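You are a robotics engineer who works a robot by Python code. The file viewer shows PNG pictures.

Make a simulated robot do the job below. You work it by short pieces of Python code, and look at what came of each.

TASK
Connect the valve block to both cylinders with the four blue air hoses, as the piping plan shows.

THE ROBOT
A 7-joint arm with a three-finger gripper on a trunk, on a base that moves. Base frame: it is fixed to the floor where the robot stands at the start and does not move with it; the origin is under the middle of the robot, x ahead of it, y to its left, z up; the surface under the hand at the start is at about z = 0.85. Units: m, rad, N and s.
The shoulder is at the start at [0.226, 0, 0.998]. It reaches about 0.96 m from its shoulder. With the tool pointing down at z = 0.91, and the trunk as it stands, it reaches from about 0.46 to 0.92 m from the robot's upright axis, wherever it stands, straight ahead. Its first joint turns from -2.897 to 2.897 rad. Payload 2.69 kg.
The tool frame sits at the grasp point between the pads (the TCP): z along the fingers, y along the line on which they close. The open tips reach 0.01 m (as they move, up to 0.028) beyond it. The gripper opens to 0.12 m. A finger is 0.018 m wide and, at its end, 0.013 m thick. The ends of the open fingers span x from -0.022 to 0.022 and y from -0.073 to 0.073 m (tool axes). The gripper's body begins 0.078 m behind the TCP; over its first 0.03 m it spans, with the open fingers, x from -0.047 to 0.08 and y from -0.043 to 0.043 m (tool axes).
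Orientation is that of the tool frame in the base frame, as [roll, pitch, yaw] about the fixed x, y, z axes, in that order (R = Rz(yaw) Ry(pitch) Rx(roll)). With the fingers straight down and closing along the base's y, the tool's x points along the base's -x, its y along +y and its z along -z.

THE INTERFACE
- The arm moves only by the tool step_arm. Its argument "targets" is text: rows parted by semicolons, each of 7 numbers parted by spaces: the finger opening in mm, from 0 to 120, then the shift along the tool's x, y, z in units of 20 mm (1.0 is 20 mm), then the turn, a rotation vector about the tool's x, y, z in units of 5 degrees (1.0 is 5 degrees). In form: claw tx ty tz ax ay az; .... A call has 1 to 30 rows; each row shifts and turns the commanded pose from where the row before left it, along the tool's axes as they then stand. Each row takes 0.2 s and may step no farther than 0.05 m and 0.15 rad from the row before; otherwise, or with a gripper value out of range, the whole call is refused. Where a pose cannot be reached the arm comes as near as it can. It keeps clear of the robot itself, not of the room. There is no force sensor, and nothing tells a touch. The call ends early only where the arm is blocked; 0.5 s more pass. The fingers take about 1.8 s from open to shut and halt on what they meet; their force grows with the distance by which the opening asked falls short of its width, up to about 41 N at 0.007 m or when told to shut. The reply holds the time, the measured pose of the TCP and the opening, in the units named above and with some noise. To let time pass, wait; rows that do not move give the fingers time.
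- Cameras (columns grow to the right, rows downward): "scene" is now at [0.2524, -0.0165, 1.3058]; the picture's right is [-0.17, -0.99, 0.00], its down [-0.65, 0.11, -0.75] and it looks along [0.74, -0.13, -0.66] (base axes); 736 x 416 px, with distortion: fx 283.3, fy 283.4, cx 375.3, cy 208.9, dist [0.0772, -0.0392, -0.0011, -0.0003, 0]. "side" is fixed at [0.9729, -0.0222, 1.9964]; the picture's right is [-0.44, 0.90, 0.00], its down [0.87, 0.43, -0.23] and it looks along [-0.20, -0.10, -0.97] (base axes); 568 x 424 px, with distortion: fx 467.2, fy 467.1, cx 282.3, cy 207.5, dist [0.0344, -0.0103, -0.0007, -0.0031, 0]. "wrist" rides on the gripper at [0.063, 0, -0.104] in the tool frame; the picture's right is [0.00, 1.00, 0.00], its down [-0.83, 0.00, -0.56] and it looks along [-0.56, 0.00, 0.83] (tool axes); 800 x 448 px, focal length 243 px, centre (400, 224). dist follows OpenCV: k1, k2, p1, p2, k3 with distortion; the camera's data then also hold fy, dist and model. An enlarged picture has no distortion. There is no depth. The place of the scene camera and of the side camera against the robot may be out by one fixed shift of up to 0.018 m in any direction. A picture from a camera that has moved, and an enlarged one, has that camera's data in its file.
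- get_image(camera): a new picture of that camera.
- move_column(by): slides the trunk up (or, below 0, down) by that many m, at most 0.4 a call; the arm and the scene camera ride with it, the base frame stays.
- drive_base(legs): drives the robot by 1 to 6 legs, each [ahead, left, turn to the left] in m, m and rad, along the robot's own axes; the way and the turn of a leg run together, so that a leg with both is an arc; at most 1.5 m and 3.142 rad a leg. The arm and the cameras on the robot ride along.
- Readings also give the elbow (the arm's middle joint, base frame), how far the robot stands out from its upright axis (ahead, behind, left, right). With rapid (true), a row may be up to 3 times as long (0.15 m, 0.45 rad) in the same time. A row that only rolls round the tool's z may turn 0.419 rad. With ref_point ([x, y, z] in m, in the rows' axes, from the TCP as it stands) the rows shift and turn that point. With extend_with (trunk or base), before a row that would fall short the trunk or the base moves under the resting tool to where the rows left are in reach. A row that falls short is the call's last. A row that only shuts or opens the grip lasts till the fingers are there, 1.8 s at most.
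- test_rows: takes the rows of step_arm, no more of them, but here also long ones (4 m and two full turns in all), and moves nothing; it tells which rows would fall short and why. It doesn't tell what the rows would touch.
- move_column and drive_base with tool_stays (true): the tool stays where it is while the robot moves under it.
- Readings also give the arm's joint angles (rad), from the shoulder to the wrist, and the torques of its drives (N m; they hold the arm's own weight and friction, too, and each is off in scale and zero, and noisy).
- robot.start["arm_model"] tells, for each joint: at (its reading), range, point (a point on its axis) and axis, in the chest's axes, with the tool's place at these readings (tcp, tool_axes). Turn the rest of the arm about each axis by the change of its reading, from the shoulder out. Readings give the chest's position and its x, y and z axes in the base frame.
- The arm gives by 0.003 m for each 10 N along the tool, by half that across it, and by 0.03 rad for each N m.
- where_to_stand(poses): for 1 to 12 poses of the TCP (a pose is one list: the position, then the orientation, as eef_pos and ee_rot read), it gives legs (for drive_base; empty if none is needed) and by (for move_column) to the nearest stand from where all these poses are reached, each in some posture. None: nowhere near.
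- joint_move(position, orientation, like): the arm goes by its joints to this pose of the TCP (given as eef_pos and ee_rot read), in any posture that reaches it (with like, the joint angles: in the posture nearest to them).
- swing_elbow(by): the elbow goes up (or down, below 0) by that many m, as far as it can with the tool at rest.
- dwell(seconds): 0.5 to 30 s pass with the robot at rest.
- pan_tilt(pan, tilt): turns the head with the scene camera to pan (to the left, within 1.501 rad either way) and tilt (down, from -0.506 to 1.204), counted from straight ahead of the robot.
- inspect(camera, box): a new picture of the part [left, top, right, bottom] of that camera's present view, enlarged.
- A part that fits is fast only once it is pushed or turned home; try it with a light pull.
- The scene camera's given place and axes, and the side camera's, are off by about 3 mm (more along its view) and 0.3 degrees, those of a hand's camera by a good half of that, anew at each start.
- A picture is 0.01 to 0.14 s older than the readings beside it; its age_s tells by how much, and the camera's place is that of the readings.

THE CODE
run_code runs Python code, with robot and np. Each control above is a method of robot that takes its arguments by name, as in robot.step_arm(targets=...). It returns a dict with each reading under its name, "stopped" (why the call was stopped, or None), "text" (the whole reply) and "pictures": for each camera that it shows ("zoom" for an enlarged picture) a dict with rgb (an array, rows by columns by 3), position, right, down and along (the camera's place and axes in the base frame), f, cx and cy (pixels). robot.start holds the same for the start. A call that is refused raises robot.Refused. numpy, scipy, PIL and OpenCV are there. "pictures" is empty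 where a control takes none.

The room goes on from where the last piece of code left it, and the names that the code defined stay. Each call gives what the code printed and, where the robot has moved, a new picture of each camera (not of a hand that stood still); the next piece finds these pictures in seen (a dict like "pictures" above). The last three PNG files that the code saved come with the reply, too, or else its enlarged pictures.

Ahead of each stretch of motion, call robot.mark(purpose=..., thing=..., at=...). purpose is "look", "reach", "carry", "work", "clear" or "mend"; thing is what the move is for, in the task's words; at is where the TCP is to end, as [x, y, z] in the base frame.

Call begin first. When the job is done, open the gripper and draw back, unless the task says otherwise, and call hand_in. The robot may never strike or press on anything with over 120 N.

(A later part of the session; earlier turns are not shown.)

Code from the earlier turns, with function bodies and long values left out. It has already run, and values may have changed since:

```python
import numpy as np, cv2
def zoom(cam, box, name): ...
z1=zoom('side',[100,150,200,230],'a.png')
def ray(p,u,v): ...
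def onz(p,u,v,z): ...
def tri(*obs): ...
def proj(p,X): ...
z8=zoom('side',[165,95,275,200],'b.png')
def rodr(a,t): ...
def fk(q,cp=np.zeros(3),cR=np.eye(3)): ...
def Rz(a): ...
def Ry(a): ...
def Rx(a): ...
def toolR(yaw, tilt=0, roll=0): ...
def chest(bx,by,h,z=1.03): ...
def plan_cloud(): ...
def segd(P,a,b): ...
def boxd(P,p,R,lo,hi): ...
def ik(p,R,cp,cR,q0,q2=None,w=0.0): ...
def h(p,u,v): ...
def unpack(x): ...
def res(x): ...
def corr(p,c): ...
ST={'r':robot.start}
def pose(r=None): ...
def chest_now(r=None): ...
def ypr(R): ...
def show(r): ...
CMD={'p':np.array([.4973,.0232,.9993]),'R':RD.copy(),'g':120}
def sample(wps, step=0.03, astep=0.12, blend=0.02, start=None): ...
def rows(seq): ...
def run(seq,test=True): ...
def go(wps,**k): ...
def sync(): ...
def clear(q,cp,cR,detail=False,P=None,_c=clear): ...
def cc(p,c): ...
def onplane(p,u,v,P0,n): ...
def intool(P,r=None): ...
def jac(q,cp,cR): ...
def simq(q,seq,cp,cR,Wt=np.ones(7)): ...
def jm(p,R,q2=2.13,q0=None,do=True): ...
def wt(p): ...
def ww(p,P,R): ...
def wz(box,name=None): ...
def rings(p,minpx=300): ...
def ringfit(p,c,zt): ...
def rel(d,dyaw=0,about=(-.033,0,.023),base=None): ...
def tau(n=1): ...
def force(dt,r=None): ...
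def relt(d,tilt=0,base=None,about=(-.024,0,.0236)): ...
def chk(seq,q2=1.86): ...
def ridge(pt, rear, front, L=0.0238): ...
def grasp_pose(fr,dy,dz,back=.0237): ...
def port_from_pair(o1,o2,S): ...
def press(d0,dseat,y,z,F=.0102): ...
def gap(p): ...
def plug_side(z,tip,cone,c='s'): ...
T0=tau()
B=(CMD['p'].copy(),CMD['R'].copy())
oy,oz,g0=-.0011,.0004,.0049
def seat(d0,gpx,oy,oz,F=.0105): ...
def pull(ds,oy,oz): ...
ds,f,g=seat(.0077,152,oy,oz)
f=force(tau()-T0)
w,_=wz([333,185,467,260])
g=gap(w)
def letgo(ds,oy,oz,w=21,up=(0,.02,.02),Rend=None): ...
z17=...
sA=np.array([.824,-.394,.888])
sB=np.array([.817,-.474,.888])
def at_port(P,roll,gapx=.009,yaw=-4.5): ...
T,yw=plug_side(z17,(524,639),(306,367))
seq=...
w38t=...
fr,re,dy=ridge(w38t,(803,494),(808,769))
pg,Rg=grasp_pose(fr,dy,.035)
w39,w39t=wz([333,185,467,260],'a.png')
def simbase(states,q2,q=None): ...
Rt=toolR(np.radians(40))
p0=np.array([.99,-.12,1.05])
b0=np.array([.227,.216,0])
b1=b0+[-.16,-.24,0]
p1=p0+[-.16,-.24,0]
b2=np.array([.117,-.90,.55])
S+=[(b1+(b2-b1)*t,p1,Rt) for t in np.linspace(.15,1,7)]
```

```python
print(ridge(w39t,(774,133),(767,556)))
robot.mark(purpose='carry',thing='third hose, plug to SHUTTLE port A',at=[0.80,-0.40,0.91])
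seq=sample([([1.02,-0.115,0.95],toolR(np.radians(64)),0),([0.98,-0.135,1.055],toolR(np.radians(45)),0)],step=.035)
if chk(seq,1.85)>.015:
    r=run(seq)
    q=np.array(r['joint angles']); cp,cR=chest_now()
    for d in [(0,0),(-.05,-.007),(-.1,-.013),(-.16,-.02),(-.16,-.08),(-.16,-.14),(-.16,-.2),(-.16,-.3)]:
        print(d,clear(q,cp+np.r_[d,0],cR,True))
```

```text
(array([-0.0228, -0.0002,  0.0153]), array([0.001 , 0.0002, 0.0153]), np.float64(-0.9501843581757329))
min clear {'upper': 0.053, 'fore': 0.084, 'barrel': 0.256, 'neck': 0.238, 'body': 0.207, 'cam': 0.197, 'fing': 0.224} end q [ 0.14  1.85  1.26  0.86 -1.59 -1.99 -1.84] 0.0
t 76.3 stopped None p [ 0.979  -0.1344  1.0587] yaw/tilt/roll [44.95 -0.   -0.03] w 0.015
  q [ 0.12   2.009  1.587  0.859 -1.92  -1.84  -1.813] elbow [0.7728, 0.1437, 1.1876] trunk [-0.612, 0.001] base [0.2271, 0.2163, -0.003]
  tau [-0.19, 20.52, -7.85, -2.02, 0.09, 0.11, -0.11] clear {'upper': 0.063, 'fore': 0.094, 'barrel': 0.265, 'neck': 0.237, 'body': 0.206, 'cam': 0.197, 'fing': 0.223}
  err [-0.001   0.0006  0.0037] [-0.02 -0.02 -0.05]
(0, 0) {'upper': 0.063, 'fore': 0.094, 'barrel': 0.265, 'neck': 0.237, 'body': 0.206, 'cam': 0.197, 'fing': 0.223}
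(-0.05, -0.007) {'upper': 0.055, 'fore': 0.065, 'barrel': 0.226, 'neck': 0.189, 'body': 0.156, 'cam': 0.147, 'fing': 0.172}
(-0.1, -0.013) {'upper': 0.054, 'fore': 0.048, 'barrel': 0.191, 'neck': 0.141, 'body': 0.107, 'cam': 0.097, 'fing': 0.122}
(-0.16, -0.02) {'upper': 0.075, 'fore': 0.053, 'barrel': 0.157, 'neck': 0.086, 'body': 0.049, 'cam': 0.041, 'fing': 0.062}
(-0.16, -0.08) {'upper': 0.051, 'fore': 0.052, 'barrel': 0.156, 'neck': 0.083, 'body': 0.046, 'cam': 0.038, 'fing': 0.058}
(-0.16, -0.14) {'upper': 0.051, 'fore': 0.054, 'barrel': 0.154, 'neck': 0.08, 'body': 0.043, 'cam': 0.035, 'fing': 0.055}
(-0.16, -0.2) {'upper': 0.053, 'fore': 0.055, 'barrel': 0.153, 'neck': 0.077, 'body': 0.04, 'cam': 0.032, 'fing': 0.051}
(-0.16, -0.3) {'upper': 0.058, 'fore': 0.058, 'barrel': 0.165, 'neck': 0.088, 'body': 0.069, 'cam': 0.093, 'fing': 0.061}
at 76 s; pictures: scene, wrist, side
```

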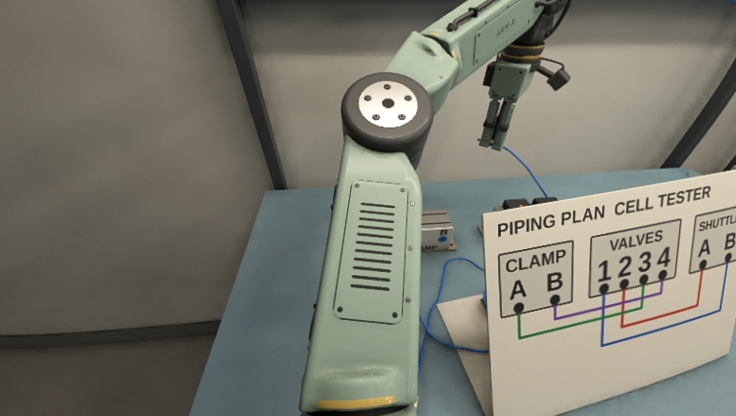

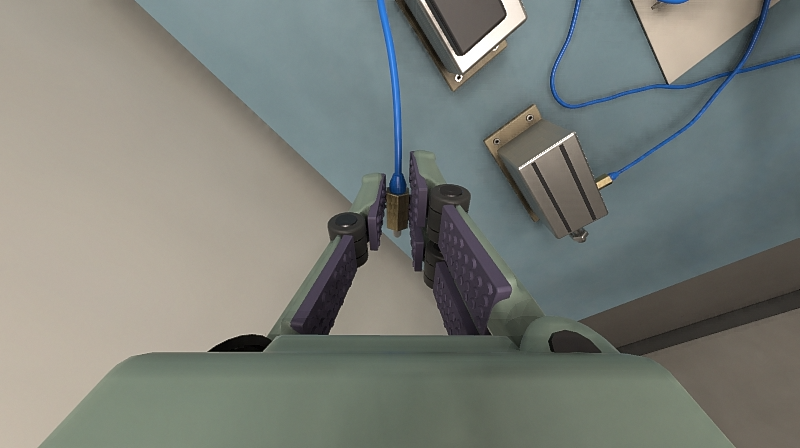

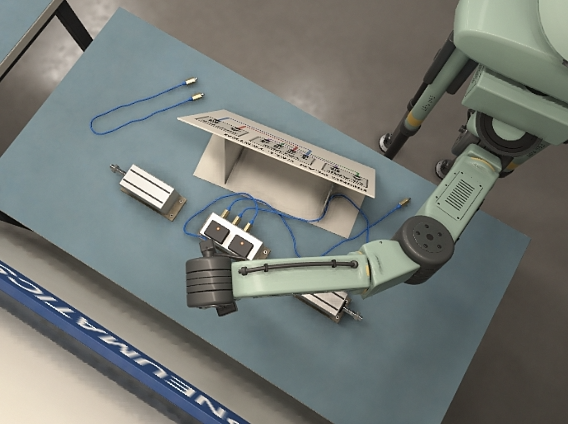

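```python
r=robot.drive_base(legs=[[-0.15,-0.02,0],[0.0,-0.29,0]]); show(r); sync()
z18=zoom('side',[100,130,300,280],'a.png')
```

```text
t 80.4 stopped None p [ 0.8243 -0.4376  1.0574] yaw/tilt/roll [44.95 -0.06 -0.03] w 0.015
  q [ 0.119  2.009  1.587  0.86  -1.92  -1.84  -1.815] elbow [0.6219, -0.16, 1.1857] trunk [-0.611, 0.003] base [0.074, -0.0831, -0.011]
  tau [0.29, 20.6, -7.55, -2.6, 0.05, 0.0, -0.04] clear {'upper': 0.054, 'fore': 0.057, 'barrel': 0.169, 'neck': 0.095, 'body': 0.075, 'cam': 0.099, 'fing': 0.067}
at 80 s; pictures: scene, wrist, side, a.png
```

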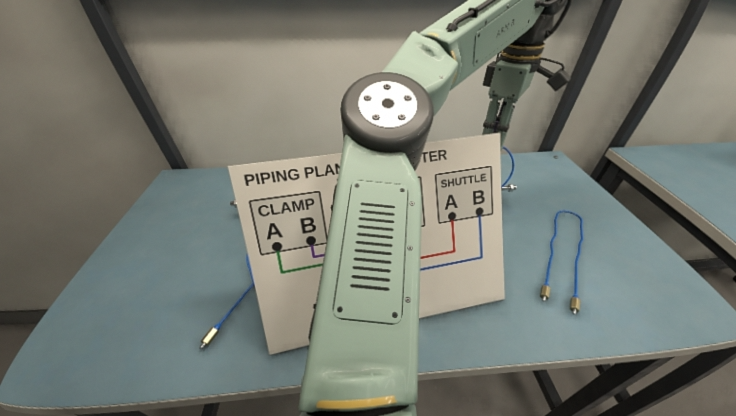

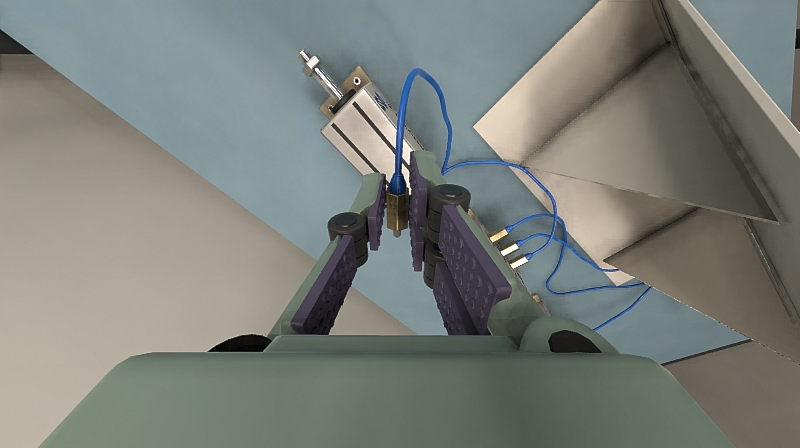

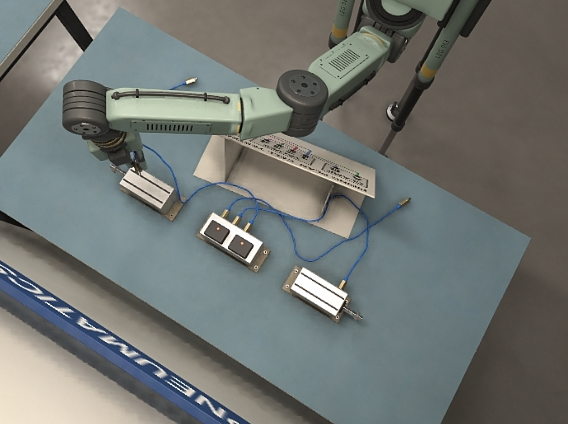

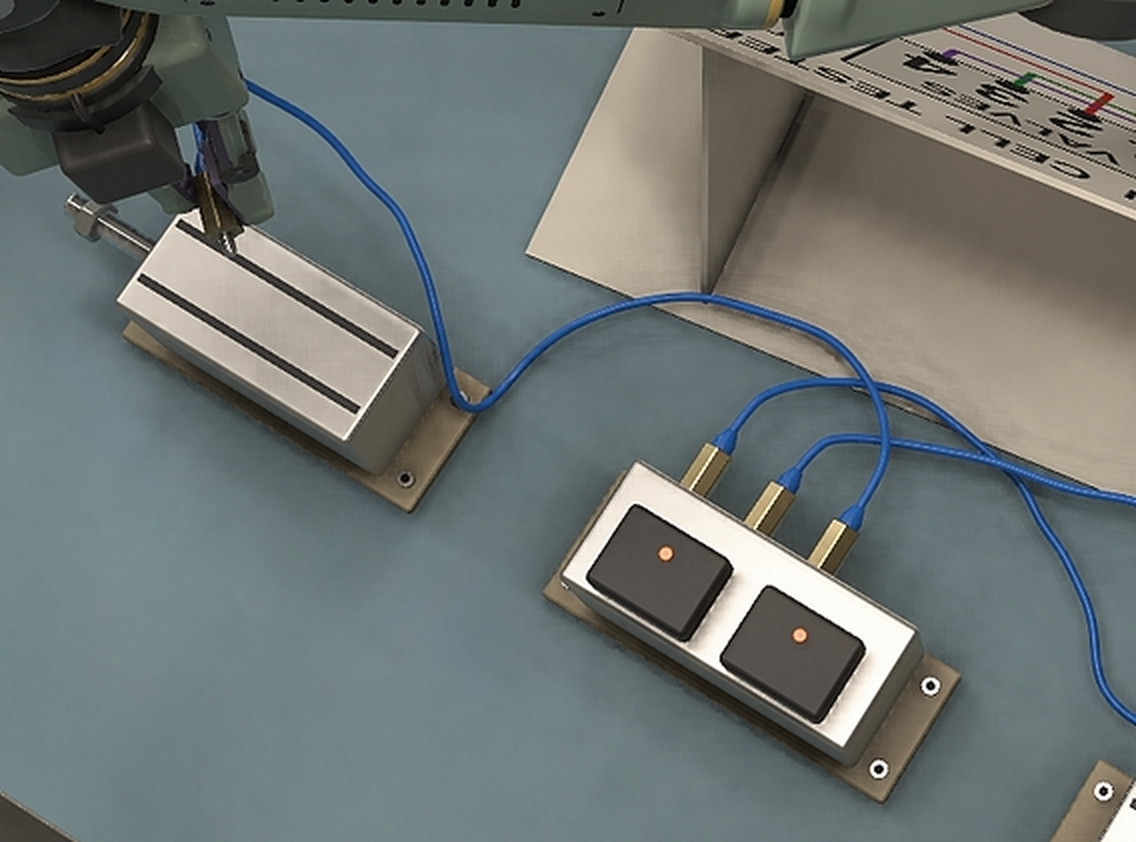

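```python
def leg_to(b2,b1=None):
    b1=np.array(ST['r']['robot x, y, heading']) if b1 is None else b1; th=b2[2]-b1[2]
    d=Rz(-b1[2])[:2,:2]@(np.array(b2[:2])-b1[:2])
    V=lambda t: np.eye(2) if abs(t)<1e-6 else np.array([[np.sin(t),-(1-np.cos(t))],[1-np.cos(t),np.sin(t)]])/t
    al=np.linalg.solve(V(th),d)
    path=[np.r_[b1[:2]+Rz(b1[2])[:2,:2]@V(th*s)@(al*s),b1[2]+th*s] for s in np.linspace(0,1,9)]
    return [float(al[0]),float(al[1]),float(th)],path
leg,path=leg_to([.117,-.90,.55]); print(leg)
simbase([(b,CMD['p'],CMD['R']) for b in path],1.9)
```

```text
[-0.17838134947884296, -0.8094347650342852, 0.561]
[ 0.07 -0.08 -0.01] [ 0.82 -0.44  1.06] [ 0.11  1.9   1.36  0.89 -1.71 -1.94 -1.86]  upper 0.027 elbow [ 0.63 -0.16  1.16]
[ 0.05 -0.18  0.06] [ 0.82 -0.44  1.06] [-0.05  1.9   1.33  1.06 -1.75 -1.93 -1.81]  fore 0.037 elbow [ 0.62 -0.17  1.16]
[ 0.04 -0.29  0.13] [ 0.82 -0.44  1.06] [-0.18  1.9   1.31  1.17 -1.79 -1.93 -1.73]  fore 0.048 elbow [ 0.6  -0.19  1.16]
[ 0.04 -0.39  0.2 ] [ 0.82 -0.44  1.06] [-0.3   1.9   1.3   1.24 -1.81 -1.92 -1.61]  fore 0.058 elbow [ 0.57 -0.21  1.16]
[ 0.04 -0.49  0.27] [ 0.82 -0.44  1.06] [-0.4   1.9   1.29  1.27 -1.82 -1.92 -1.47]  fore 0.066 elbow [ 0.54 -0.25  1.16]
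[ 0.05 -0.6   0.34] [ 0.82 -0.44  1.06] [-0.48  1.9   1.29  1.26 -1.81 -1.92 -1.31]  fing 0.066 elbow [ 0.52 -0.3   1.16]
[ 0.06 -0.7   0.41] [ 0.82 -0.44  1.06] [-0.54  1.9   1.3   1.21 -1.8  -1.92 -1.13]  fing 0.066 elbow [ 0.5  -0.36  1.16]
[ 0.09 -0.8   0.48] [ 0.82 -0.44  1.06] [-0.56  1.9   1.32  1.12 -1.77 -1.93 -0.94]  fing 0.066 elbow [ 0.49 -0.42  1.16]
[ 0.12 -0.9   0.55] [ 0.82 -0.44  1.06] [-0.56  1.9   1.34  0.98 -1.73 -1.93 -0.72]  fing 0.066 elbow [ 0.49 -0.49  1.16]
at 80 s; pictures: none, as the robot has not moved
```

```python
p_before=pose()[0]
r=robot.drive_base(legs=[leg],tool_stays=True); show(r); print(pose()[0]-p_before); print(r['text'][-150:]); sync()
```

```text
t 97.6 stopped None p [ 0.8282 -0.4349  1.0581] yaw/tilt/roll [45.81  0.06 -0.15] w 0.015
  q [-0.564  1.944  1.421  0.977 -1.812 -1.897 -0.716] elbow [0.4917, -0.5013, 1.172] trunk [-0.611, 0.003] base [0.1272, -0.908, 0.565]
  tau [-0.15, 19.7, -8.84, -1.59, 0.01, 0.06, -0.02] clear {'upper': 0.193, 'fore': 0.105, 'barrel': 0.168, 'neck': 0.095, 'body': 0.075, 'cam': 0.099, 'fing': 0.068}
[0.0039 0.0027 0.0007]
6]
chest position: [0.2353, -0.837, 1.0334]
chest axes: [[0.8442, 0.536, 0.0], [-0.536, 0.8442, 0.0], [0.0, 0.0, 1.0]]
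head pan, tilt: [-0.169, 0.717]
at 98 s; pictures: scene, wrist, side
```

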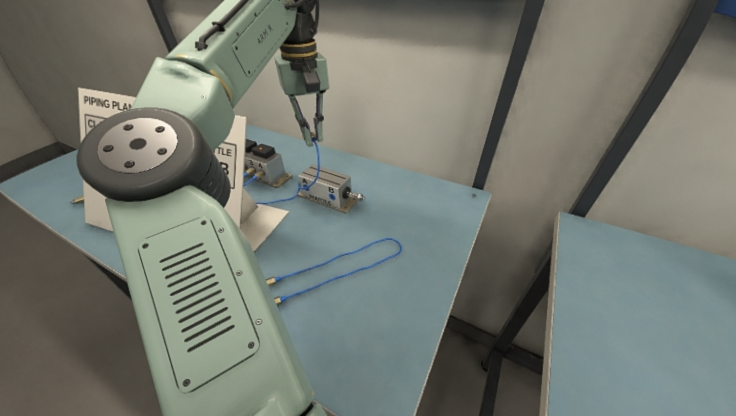

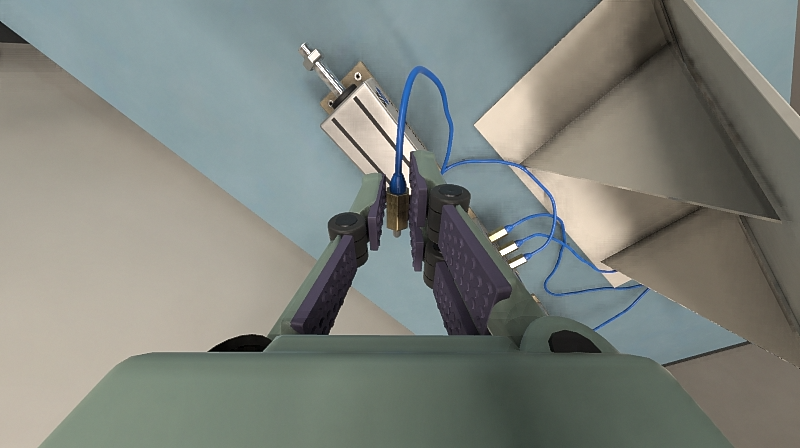

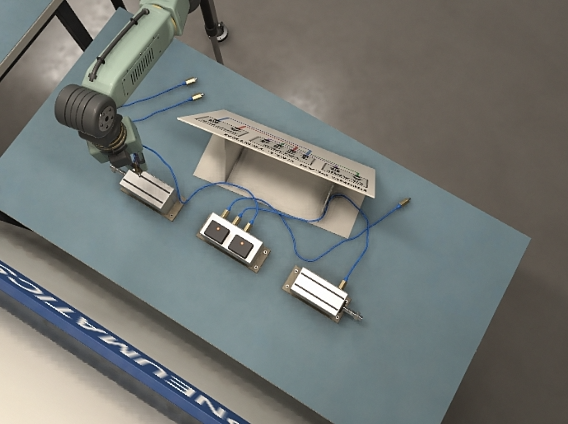

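```python
c8=zoom('scene',[240,135,380,220],'a.png')
w40,w40t=wz([280,30,560,200],'b.png')
z19=zoom('side',[80,60,240,180],'c.png')
```

```text
at 98 s; pictures: a.png, b.png, c.png
```

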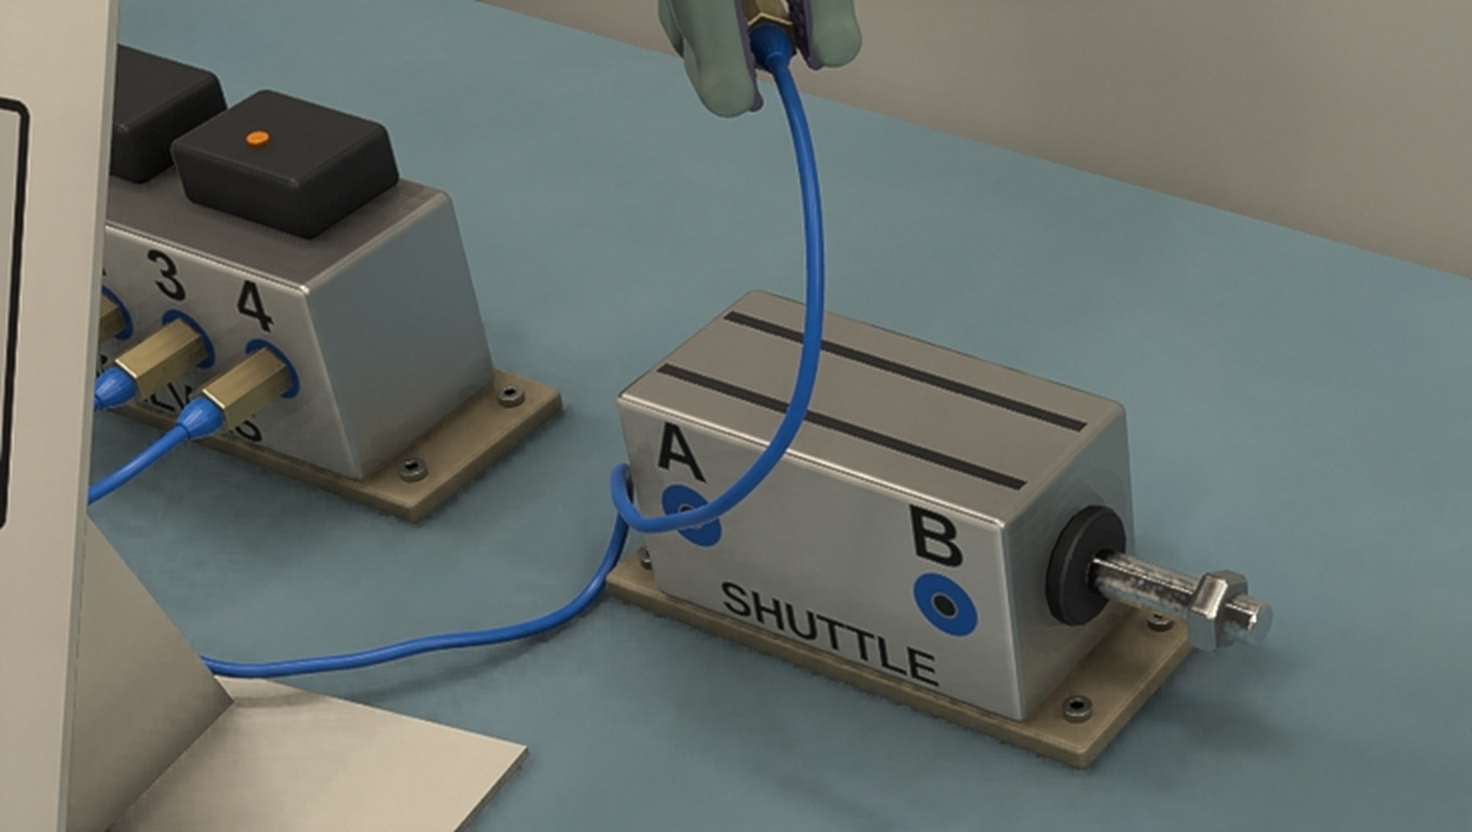

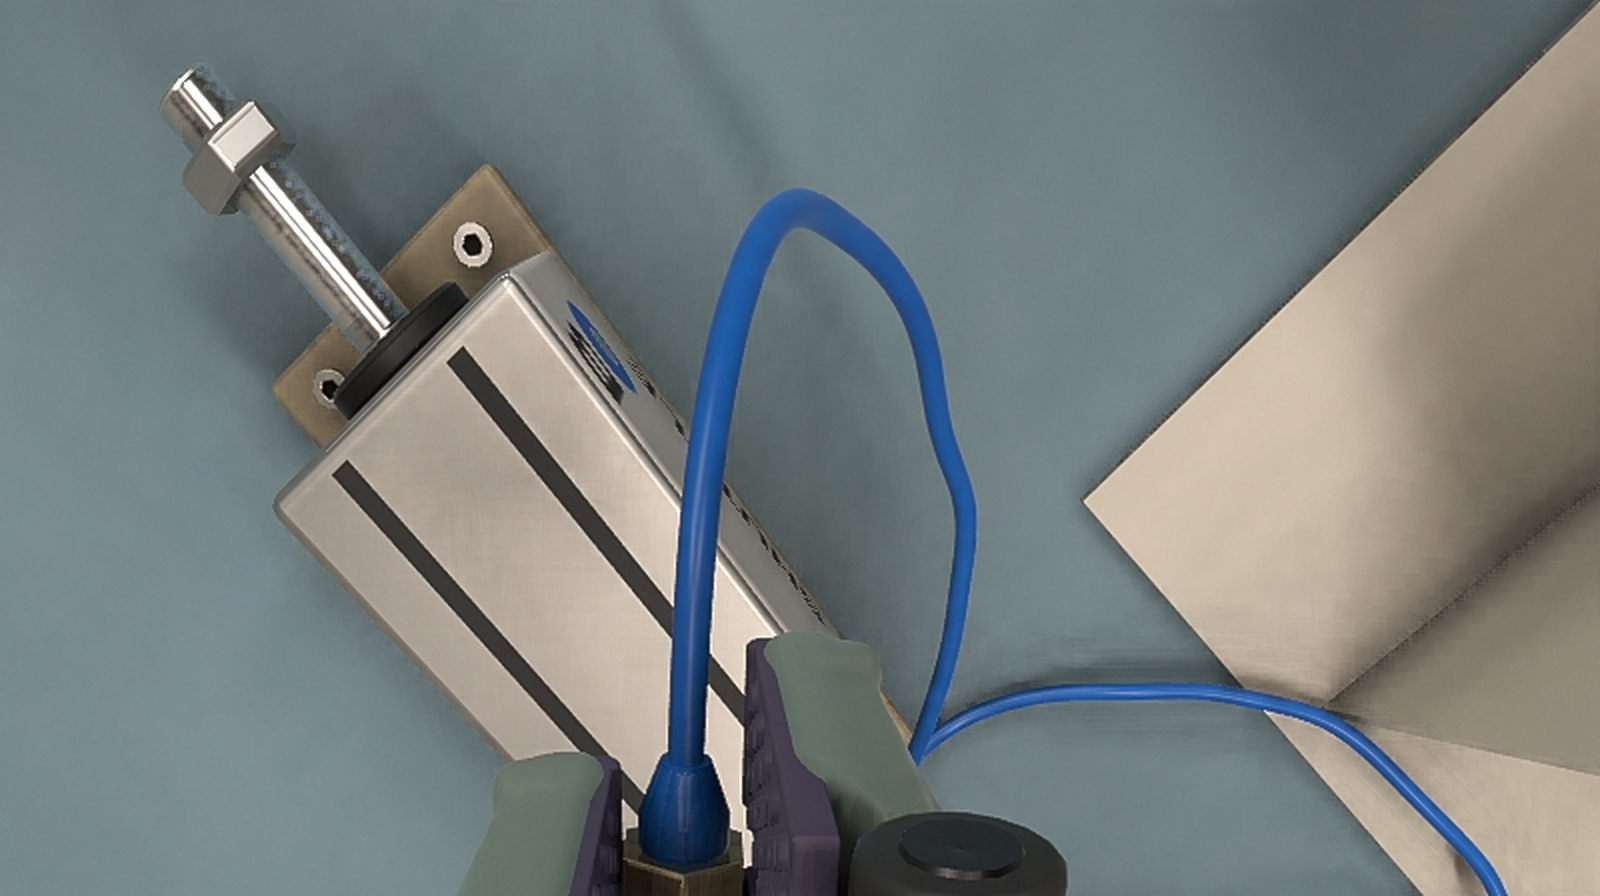

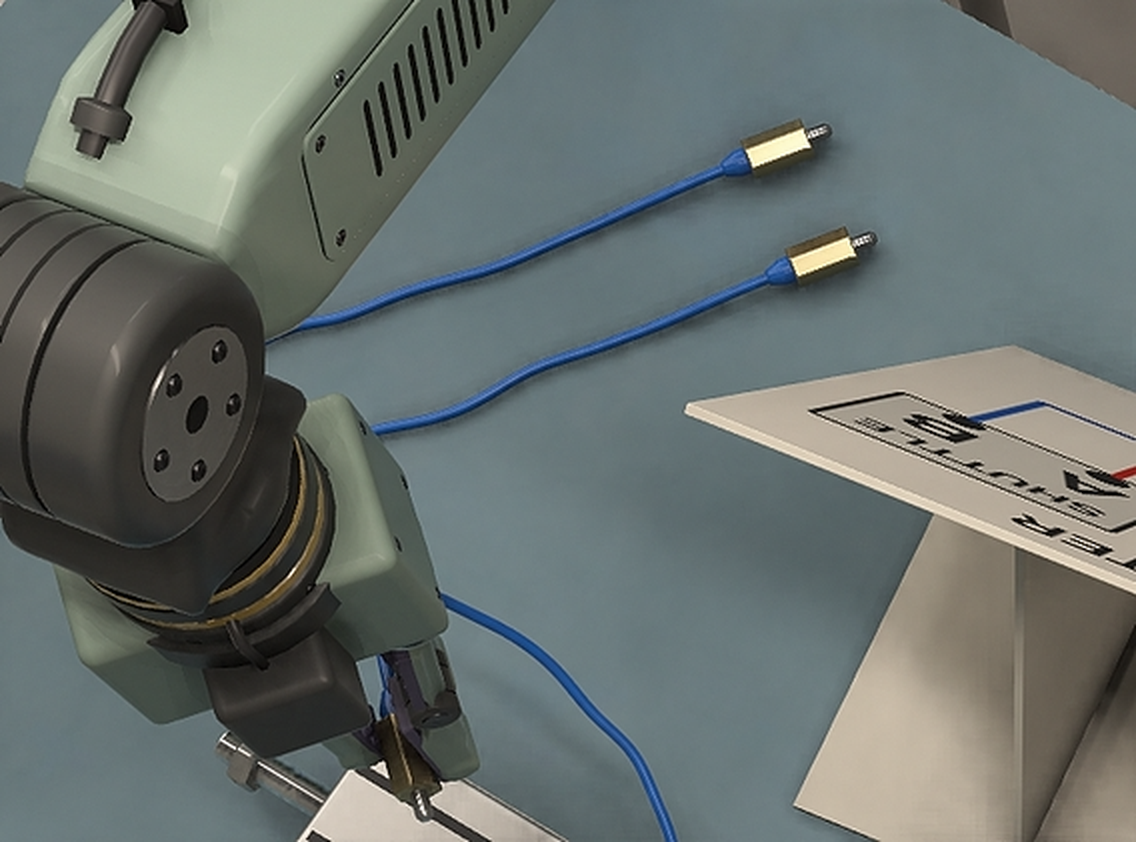

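```python
M=[(onz(*h(cc(z8,'s'),350,643),.853),(1084,498),.853),(onz(*h(cc(z1,'s'),392,148),.9205),(505,277),.9185),(onz(*h(cc(z1,'s'),243,358),.9205),(275,507),.9185),(onz(*h(cc(z8,'s'),606,713),.853),(1328,707),.853)]
for P,uv,z in M: print(P,onz(*h(w40,*uv),P[2]),onz(*h(w40,*uv),P[2])-P)
print('B',tri(h(w40,602,347),h(c8,945,604)),onz(*h(w40,602,347),.889),'A',onz(*h(c8,691,515),.896),onz(*h(c8,945,604),.896))
print(CMD['p'],ypr(CMD['R']))
```

```text
[ 0.7617 -0.3745  0.853 ] [ 0.764  -0.3729  0.853 ] [0.0023 0.0016 0.    ]
[ 0.8128 -0.4934  0.9205] [ 0.8168 -0.49    0.9205] [0.004  0.0034 0.    ]
[ 0.8705 -0.4983  0.9205] [ 0.8732 -0.495   0.9205] [0.0027 0.0034 0.    ]
[ 0.7463 -0.2914  0.853 ] [ 0.7486 -0.2899  0.853 ] [0.0023 0.0015 0.    ]
B (array([ 0.8158, -0.4724,  0.9011]), [0.0011, 0.0011]) [ 0.8165 -0.4711  0.889 ] A [ 0.8291 -0.3889  0.896 ] [ 0.8219 -0.4697  0.896 ]
[ 0.8282 -0.4349  1.0581] [45.8134  0.0573 -0.1485]
at 98 s; pictures: none, as the robot has not moved
```

```python
sA=np.array([.8245,-.392,.889]); sB=np.array([.8175,-.472,.889])
pre,RA=at_port(sA,22,gapx=.006,yaw=-3.8); NA=-RA[:,0]
seq=sample([([0.72,-0.55,0.985],toolR(np.radians(20),0,np.radians(8)),0),([0.735,-0.475,0.93],toolR(np.radians(3),0,np.radians(20)),0),(pre-NA*.012+[0,-.008,.002],RA,0),(pre-NA*.004,RA,0)],step=.035,blend=.025)+[(pre,RA,0)]
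m=chk(seq,1.8); chk(seq,1.65)
if m>.015:
    r=run(seq)
    w41,w41t=wz([333,185,467,260],'a.png')
    w42,w42t=wz([200,150,450,300],'b.png'); print(rings(w42t),rings(w41t))
    c9=zoom('scene',[240,135,380,220],'c.png')
```

```text
min clear {'upper': 0.17, 'fore': 0.052, 'barrel': 0.064, 'neck': 0.067, 'body': 0.044, 'cam': 0.042, 'fing': 0.053} end q [-0.82  1.8   1.55  1.59 -1.42 -1.64 -0.13] 0.0
min clear {'upper': 0.17, 'fore': 0.049, 'barrel': 0.064, 'neck': 0.067, 'body': 0.044, 'cam': 0.042, 'fing': 0.053} end q [-0.81  1.65  1.41  1.59 -1.27 -1.78 -0.09] 0.0
t 100.7 stopped None p [ 0.7831 -0.3984  0.9113] yaw/tilt/roll [-3.61  0.06 22.09] w 0.015
  q [-0.82   1.801  1.552  1.588 -1.419 -1.639 -0.127] elbow [0.4179, -0.4465, 1.1164] trunk [-0.611, 0.003] base [0.1273, -0.908, 0.565]
  tau [-0.2, 17.05, -11.15, -1.4, 0.77, 0.11, -0.13] clear {'upper': 0.21, 'fore': 0.052, 'barrel': 0.066, 'neck': 0.069, 'body': 0.046, 'cam': 0.044, 'fing': 0.054}
  err [-0.0009 -0.0003  0.0007] [0.1  0.05 0.21]
[(np.float64(222.42), np.float64(378.9), 1061, 5255), (np.float64(624.74), np.float64(285.83), 630, 2783)] [(np.float64(402.05), np.float64(363.09), 2502, 11362)]
at 101 s; pictures: scene, wrist, side, a.png, b.png, c.png
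```

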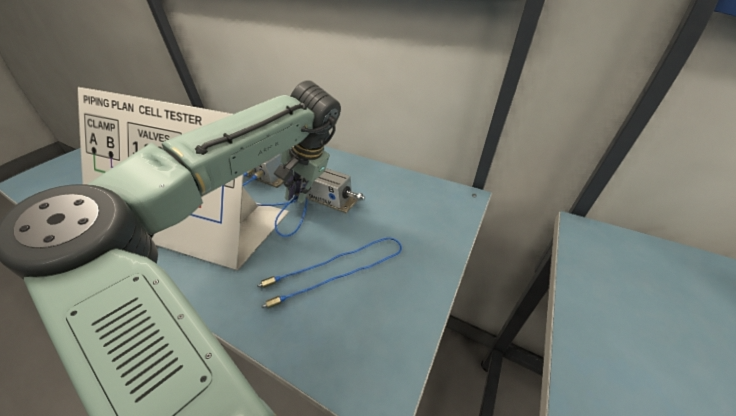

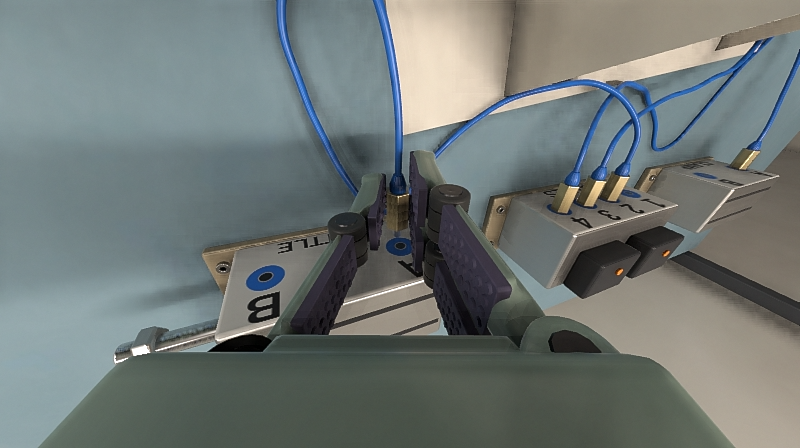

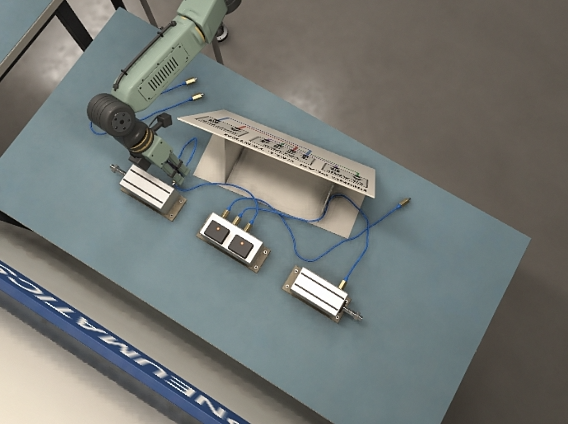

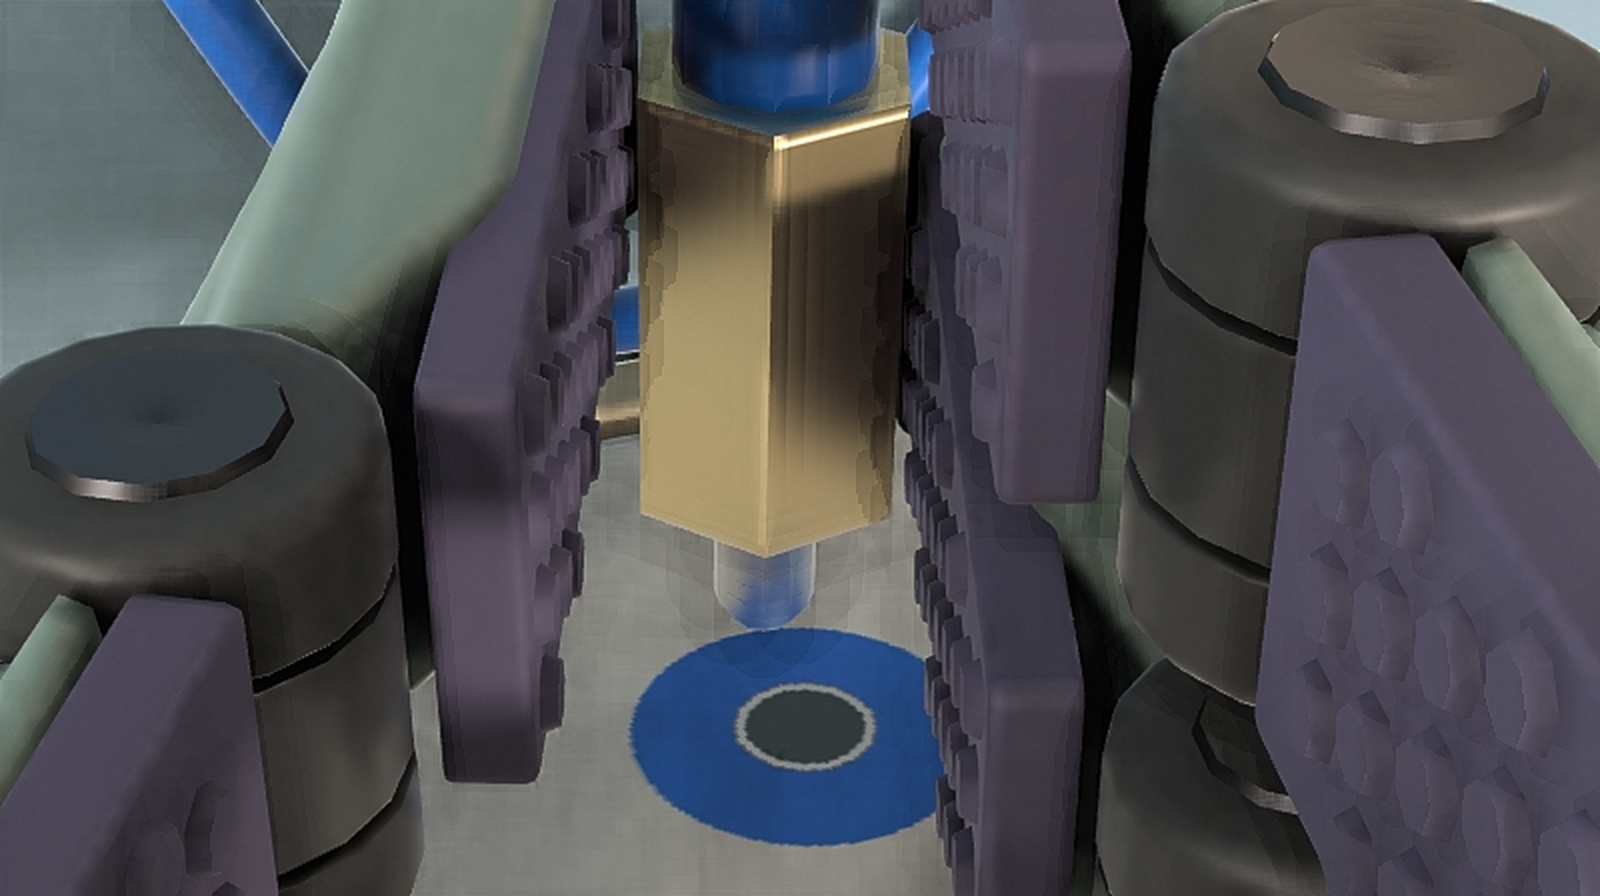

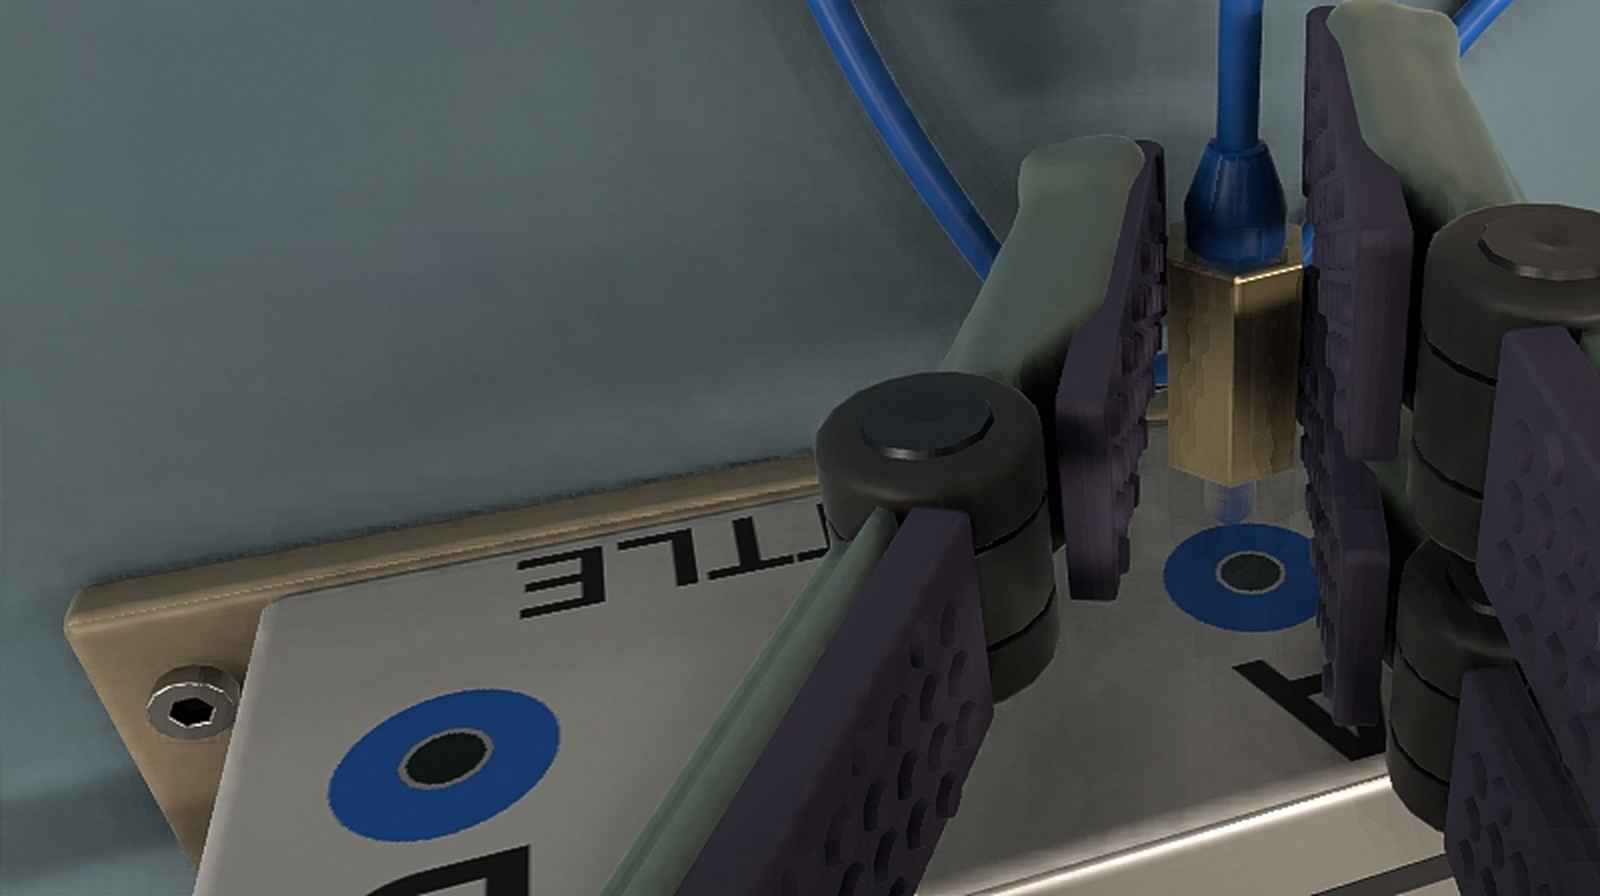

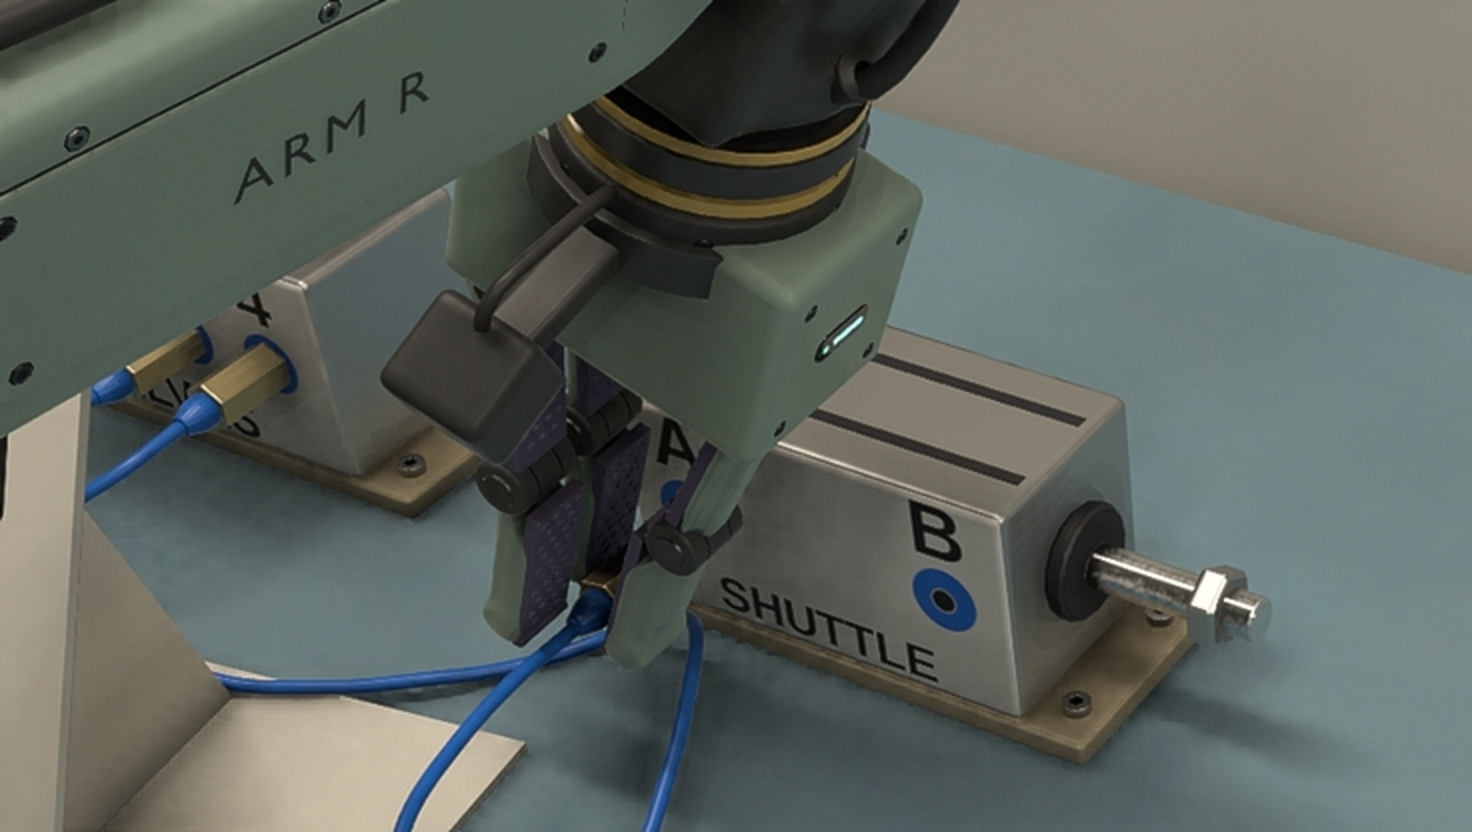

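```python
rr=rings(w42)
def pair_w(w,ra,rb,S):
    a=onz(w,*ra[:2],.889); b=onz(w,*rb[:2],.889); o=w['position']; k=S/np.linalg.norm(a-b); return o+(a-o)*k,o+(b-o)*k
a,b=pair_w(w42,rr[1],rr[0],.080); at=CMD['R'].T@(a-CMD['p']); print(a,b,at,'face yaw',np.degrees(np.arctan2(-(a-b)[0],(a-b)[1])))
print(ridge(w41t,(774,135),(765,557)))
sA,sB=a,b
T0=tau(); B=(CMD['p'].copy(),CMD['R'].copy())
robot.mark(purpose='work',thing='third hose, push plug into SHUTTLE port A',at=[0.80,-0.398,0.911])
oy=at[1]+.0004; oz=at[2]-.0231; g0=-at[0]-.0334; print(oy,oz,g0)
if abs(oy)<.004 and abs(oz)<.003:
    r=run([(*rel([-.002,oy,oz],base=B),0),(*rel([-g0+.0005,oy,oz],base=B),0),(*rel([-g0-.0028,oy,oz],base=B),0)])
    print('force',force(tau()-T0))
    w43,w43t=wz([333,185,467,260],'a.png'); print(gap(w43))
```

```text
[ 0.823  -0.3911  0.8915] [ 0.8158 -0.4708  0.8915] [-0.0385  0.0017  0.0212] face yaw -5.151553812698956
(array([-0.023 , -0.0003,  0.0155]), array([0.0008, 0.0002, 0.0155]), np.float64(-1.1947898720026644))
0.002094197915455723 -0.0018598457075877546 0.005052055739509467
t 101.5 stopped None p [ 0.7905 -0.3969  0.9137] yaw/tilt/roll [-3.59  0.31 22.04] w 0.015
  q [-0.794  1.805  1.566  1.553 -1.424 -1.634 -0.12 ] elbow [0.4283, -0.4497, 1.122] trunk [-0.611, 0.003] base [0.1272, -0.908, 0.565]
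  tau [0.92, 18.77, -11.65, -1.26, 0.86, 0.69, -0.08] clear {'upper': 0.205, 'fore': 0.051, 'barrel': 0.07, 'neck': 0.072, 'body': 0.051, 'cam': 0.047, 'fing': 0.058}
  err [-0.0014  0.0004  0.0006] [0.05 0.28 0.33]
force [-1.9  0.2 -1.7]
(np.int64(564), np.int64(720), np.int64(156))
at 102 s; pictures: scene, wrist, side, a.png
```

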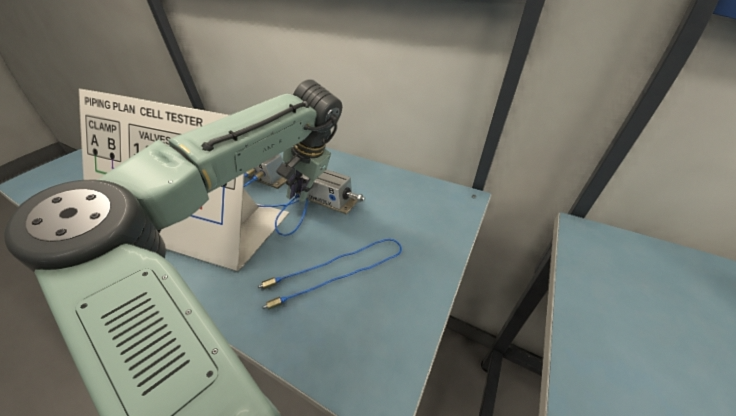

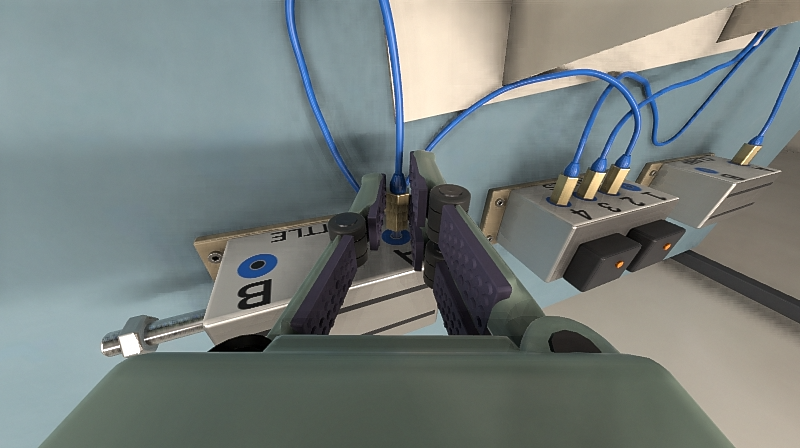

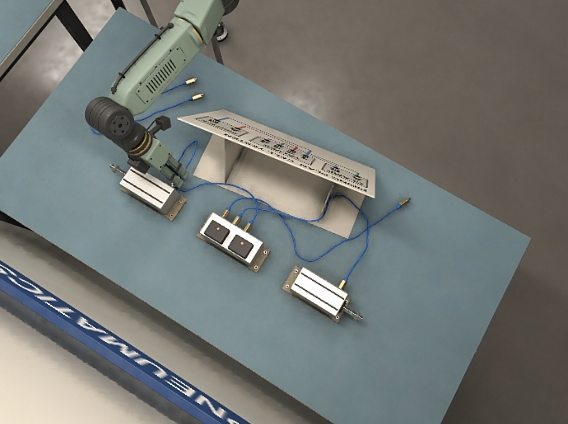

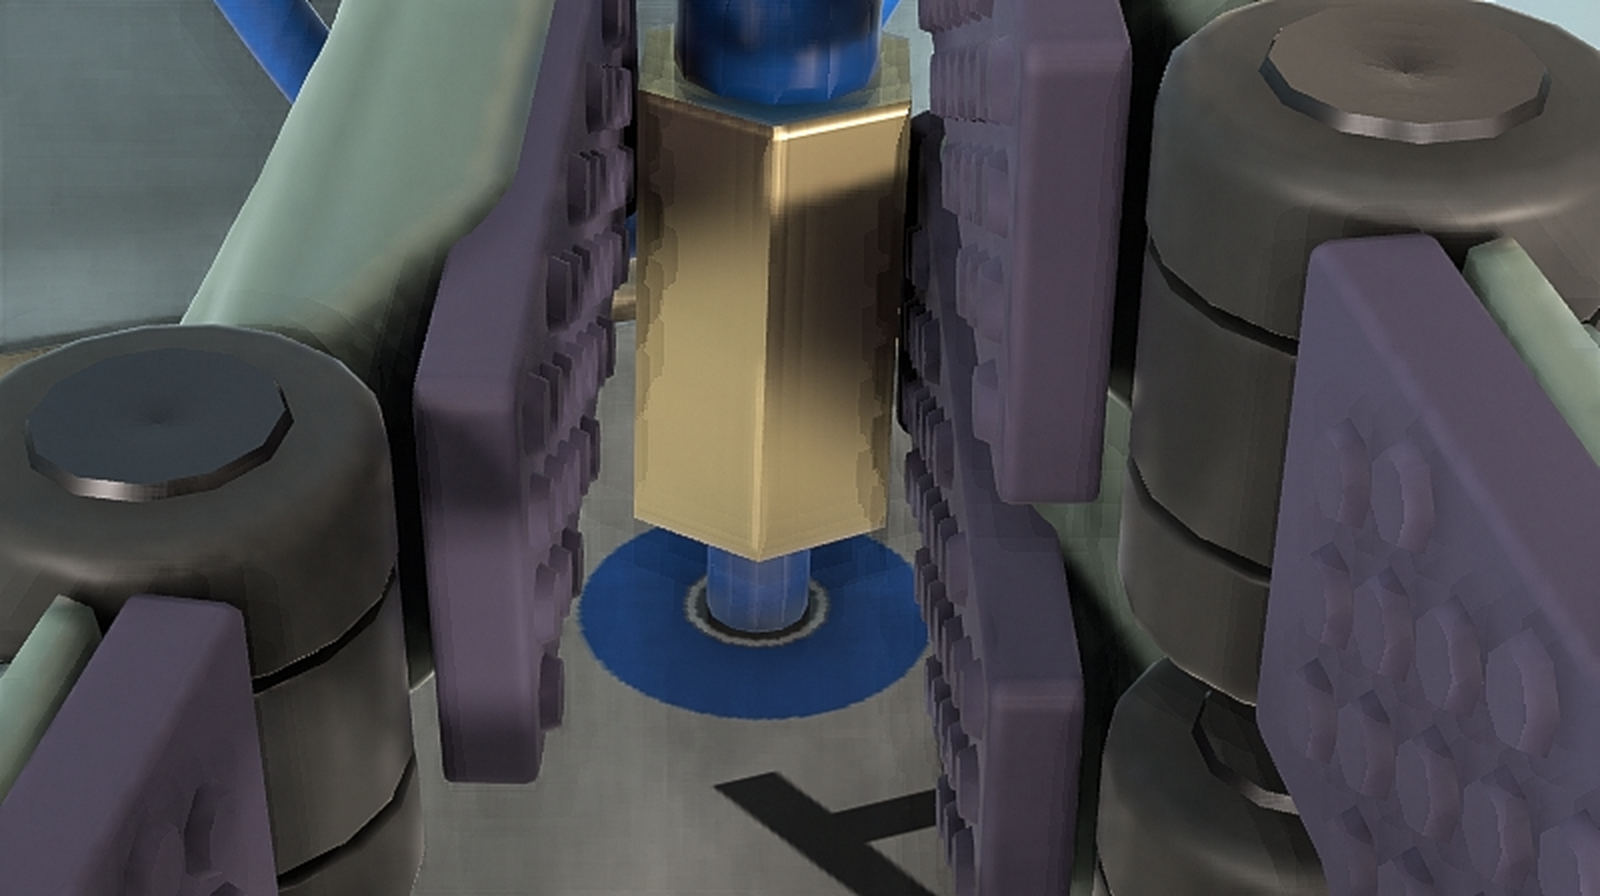

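```python
oz-=.0004; oy-=.0004
ds,f,g=seat(g0+.0028,156,oy,oz)
def pull(ds,oy,oz,x=.0032):
    r=run([(*relt([-ds-.003,oy+.0003,oz],-.4,base=B),0),(*relt([-ds+x,oy,oz],.1,base=B),0)])
    f=force(tau()-T0); w,_=wz([333,185,467,260],'b.png'); g=gap(w); print('pulled',f,g); return f,g
if g[2]<=30: f,g=pull(ds,oy,oz)
```

```text
t 103.0 stopped None p [ 0.7994 -0.3976  0.9125] yaw/tilt/roll [-3.62  0.56 21.92] w 0.015
  q [-0.763  1.798  1.569  1.513 -1.419 -1.641 -0.108] elbow [0.4392, -0.4527, 1.1173] trunk [-0.611, 0.003] base [0.1271, -0.9081, 0.565]
  tau [6.93, 19.17, -16.08, -2.68, 2.55, 5.86, -0.14] clear {'upper': 0.196, 'fore': 0.05, 'barrel': 0.076, 'neck': 0.078, 'body': 0.057, 'cam': 0.052, 'fing': 0.064}
  err [-0.0099  0.0005 -0.0007] [0.02 1.54 0.8 ]
pressed [-22.7   4.7   0.7] (np.int64(544), np.int64(572), np.int64(28))
t 103.7 stopped None p [ 0.7997 -0.3992  0.9126] yaw/tilt/roll [-3.41 -0.31 22.38] w 0.015
  q [-0.78   1.799  1.562  1.543 -1.408 -1.632 -0.126] elbow [0.4319, -0.4491, 1.1142] trunk [-0.611, 0.003] base [0.1277, -0.9079, 0.565]
  tau [-1.02, 17.74, -10.68, 0.24, -0.53, -1.81, 0.08] clear {'upper': 0.198, 'fore': 0.053, 'barrel': 0.077, 'neck': 0.079, 'body': 0.059, 'cam': 0.054, 'fing': 0.066}
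  err [ 0.0036 -0.001  -0.0008] [ 0.35 -0.4   0.23]
pulled [ 8.6 -4.2 -4.7] (np.int64(538), np.int64(566), np.int64(28))
at 104 s; pictures: scene, wrist, side, a.png, b.png
```

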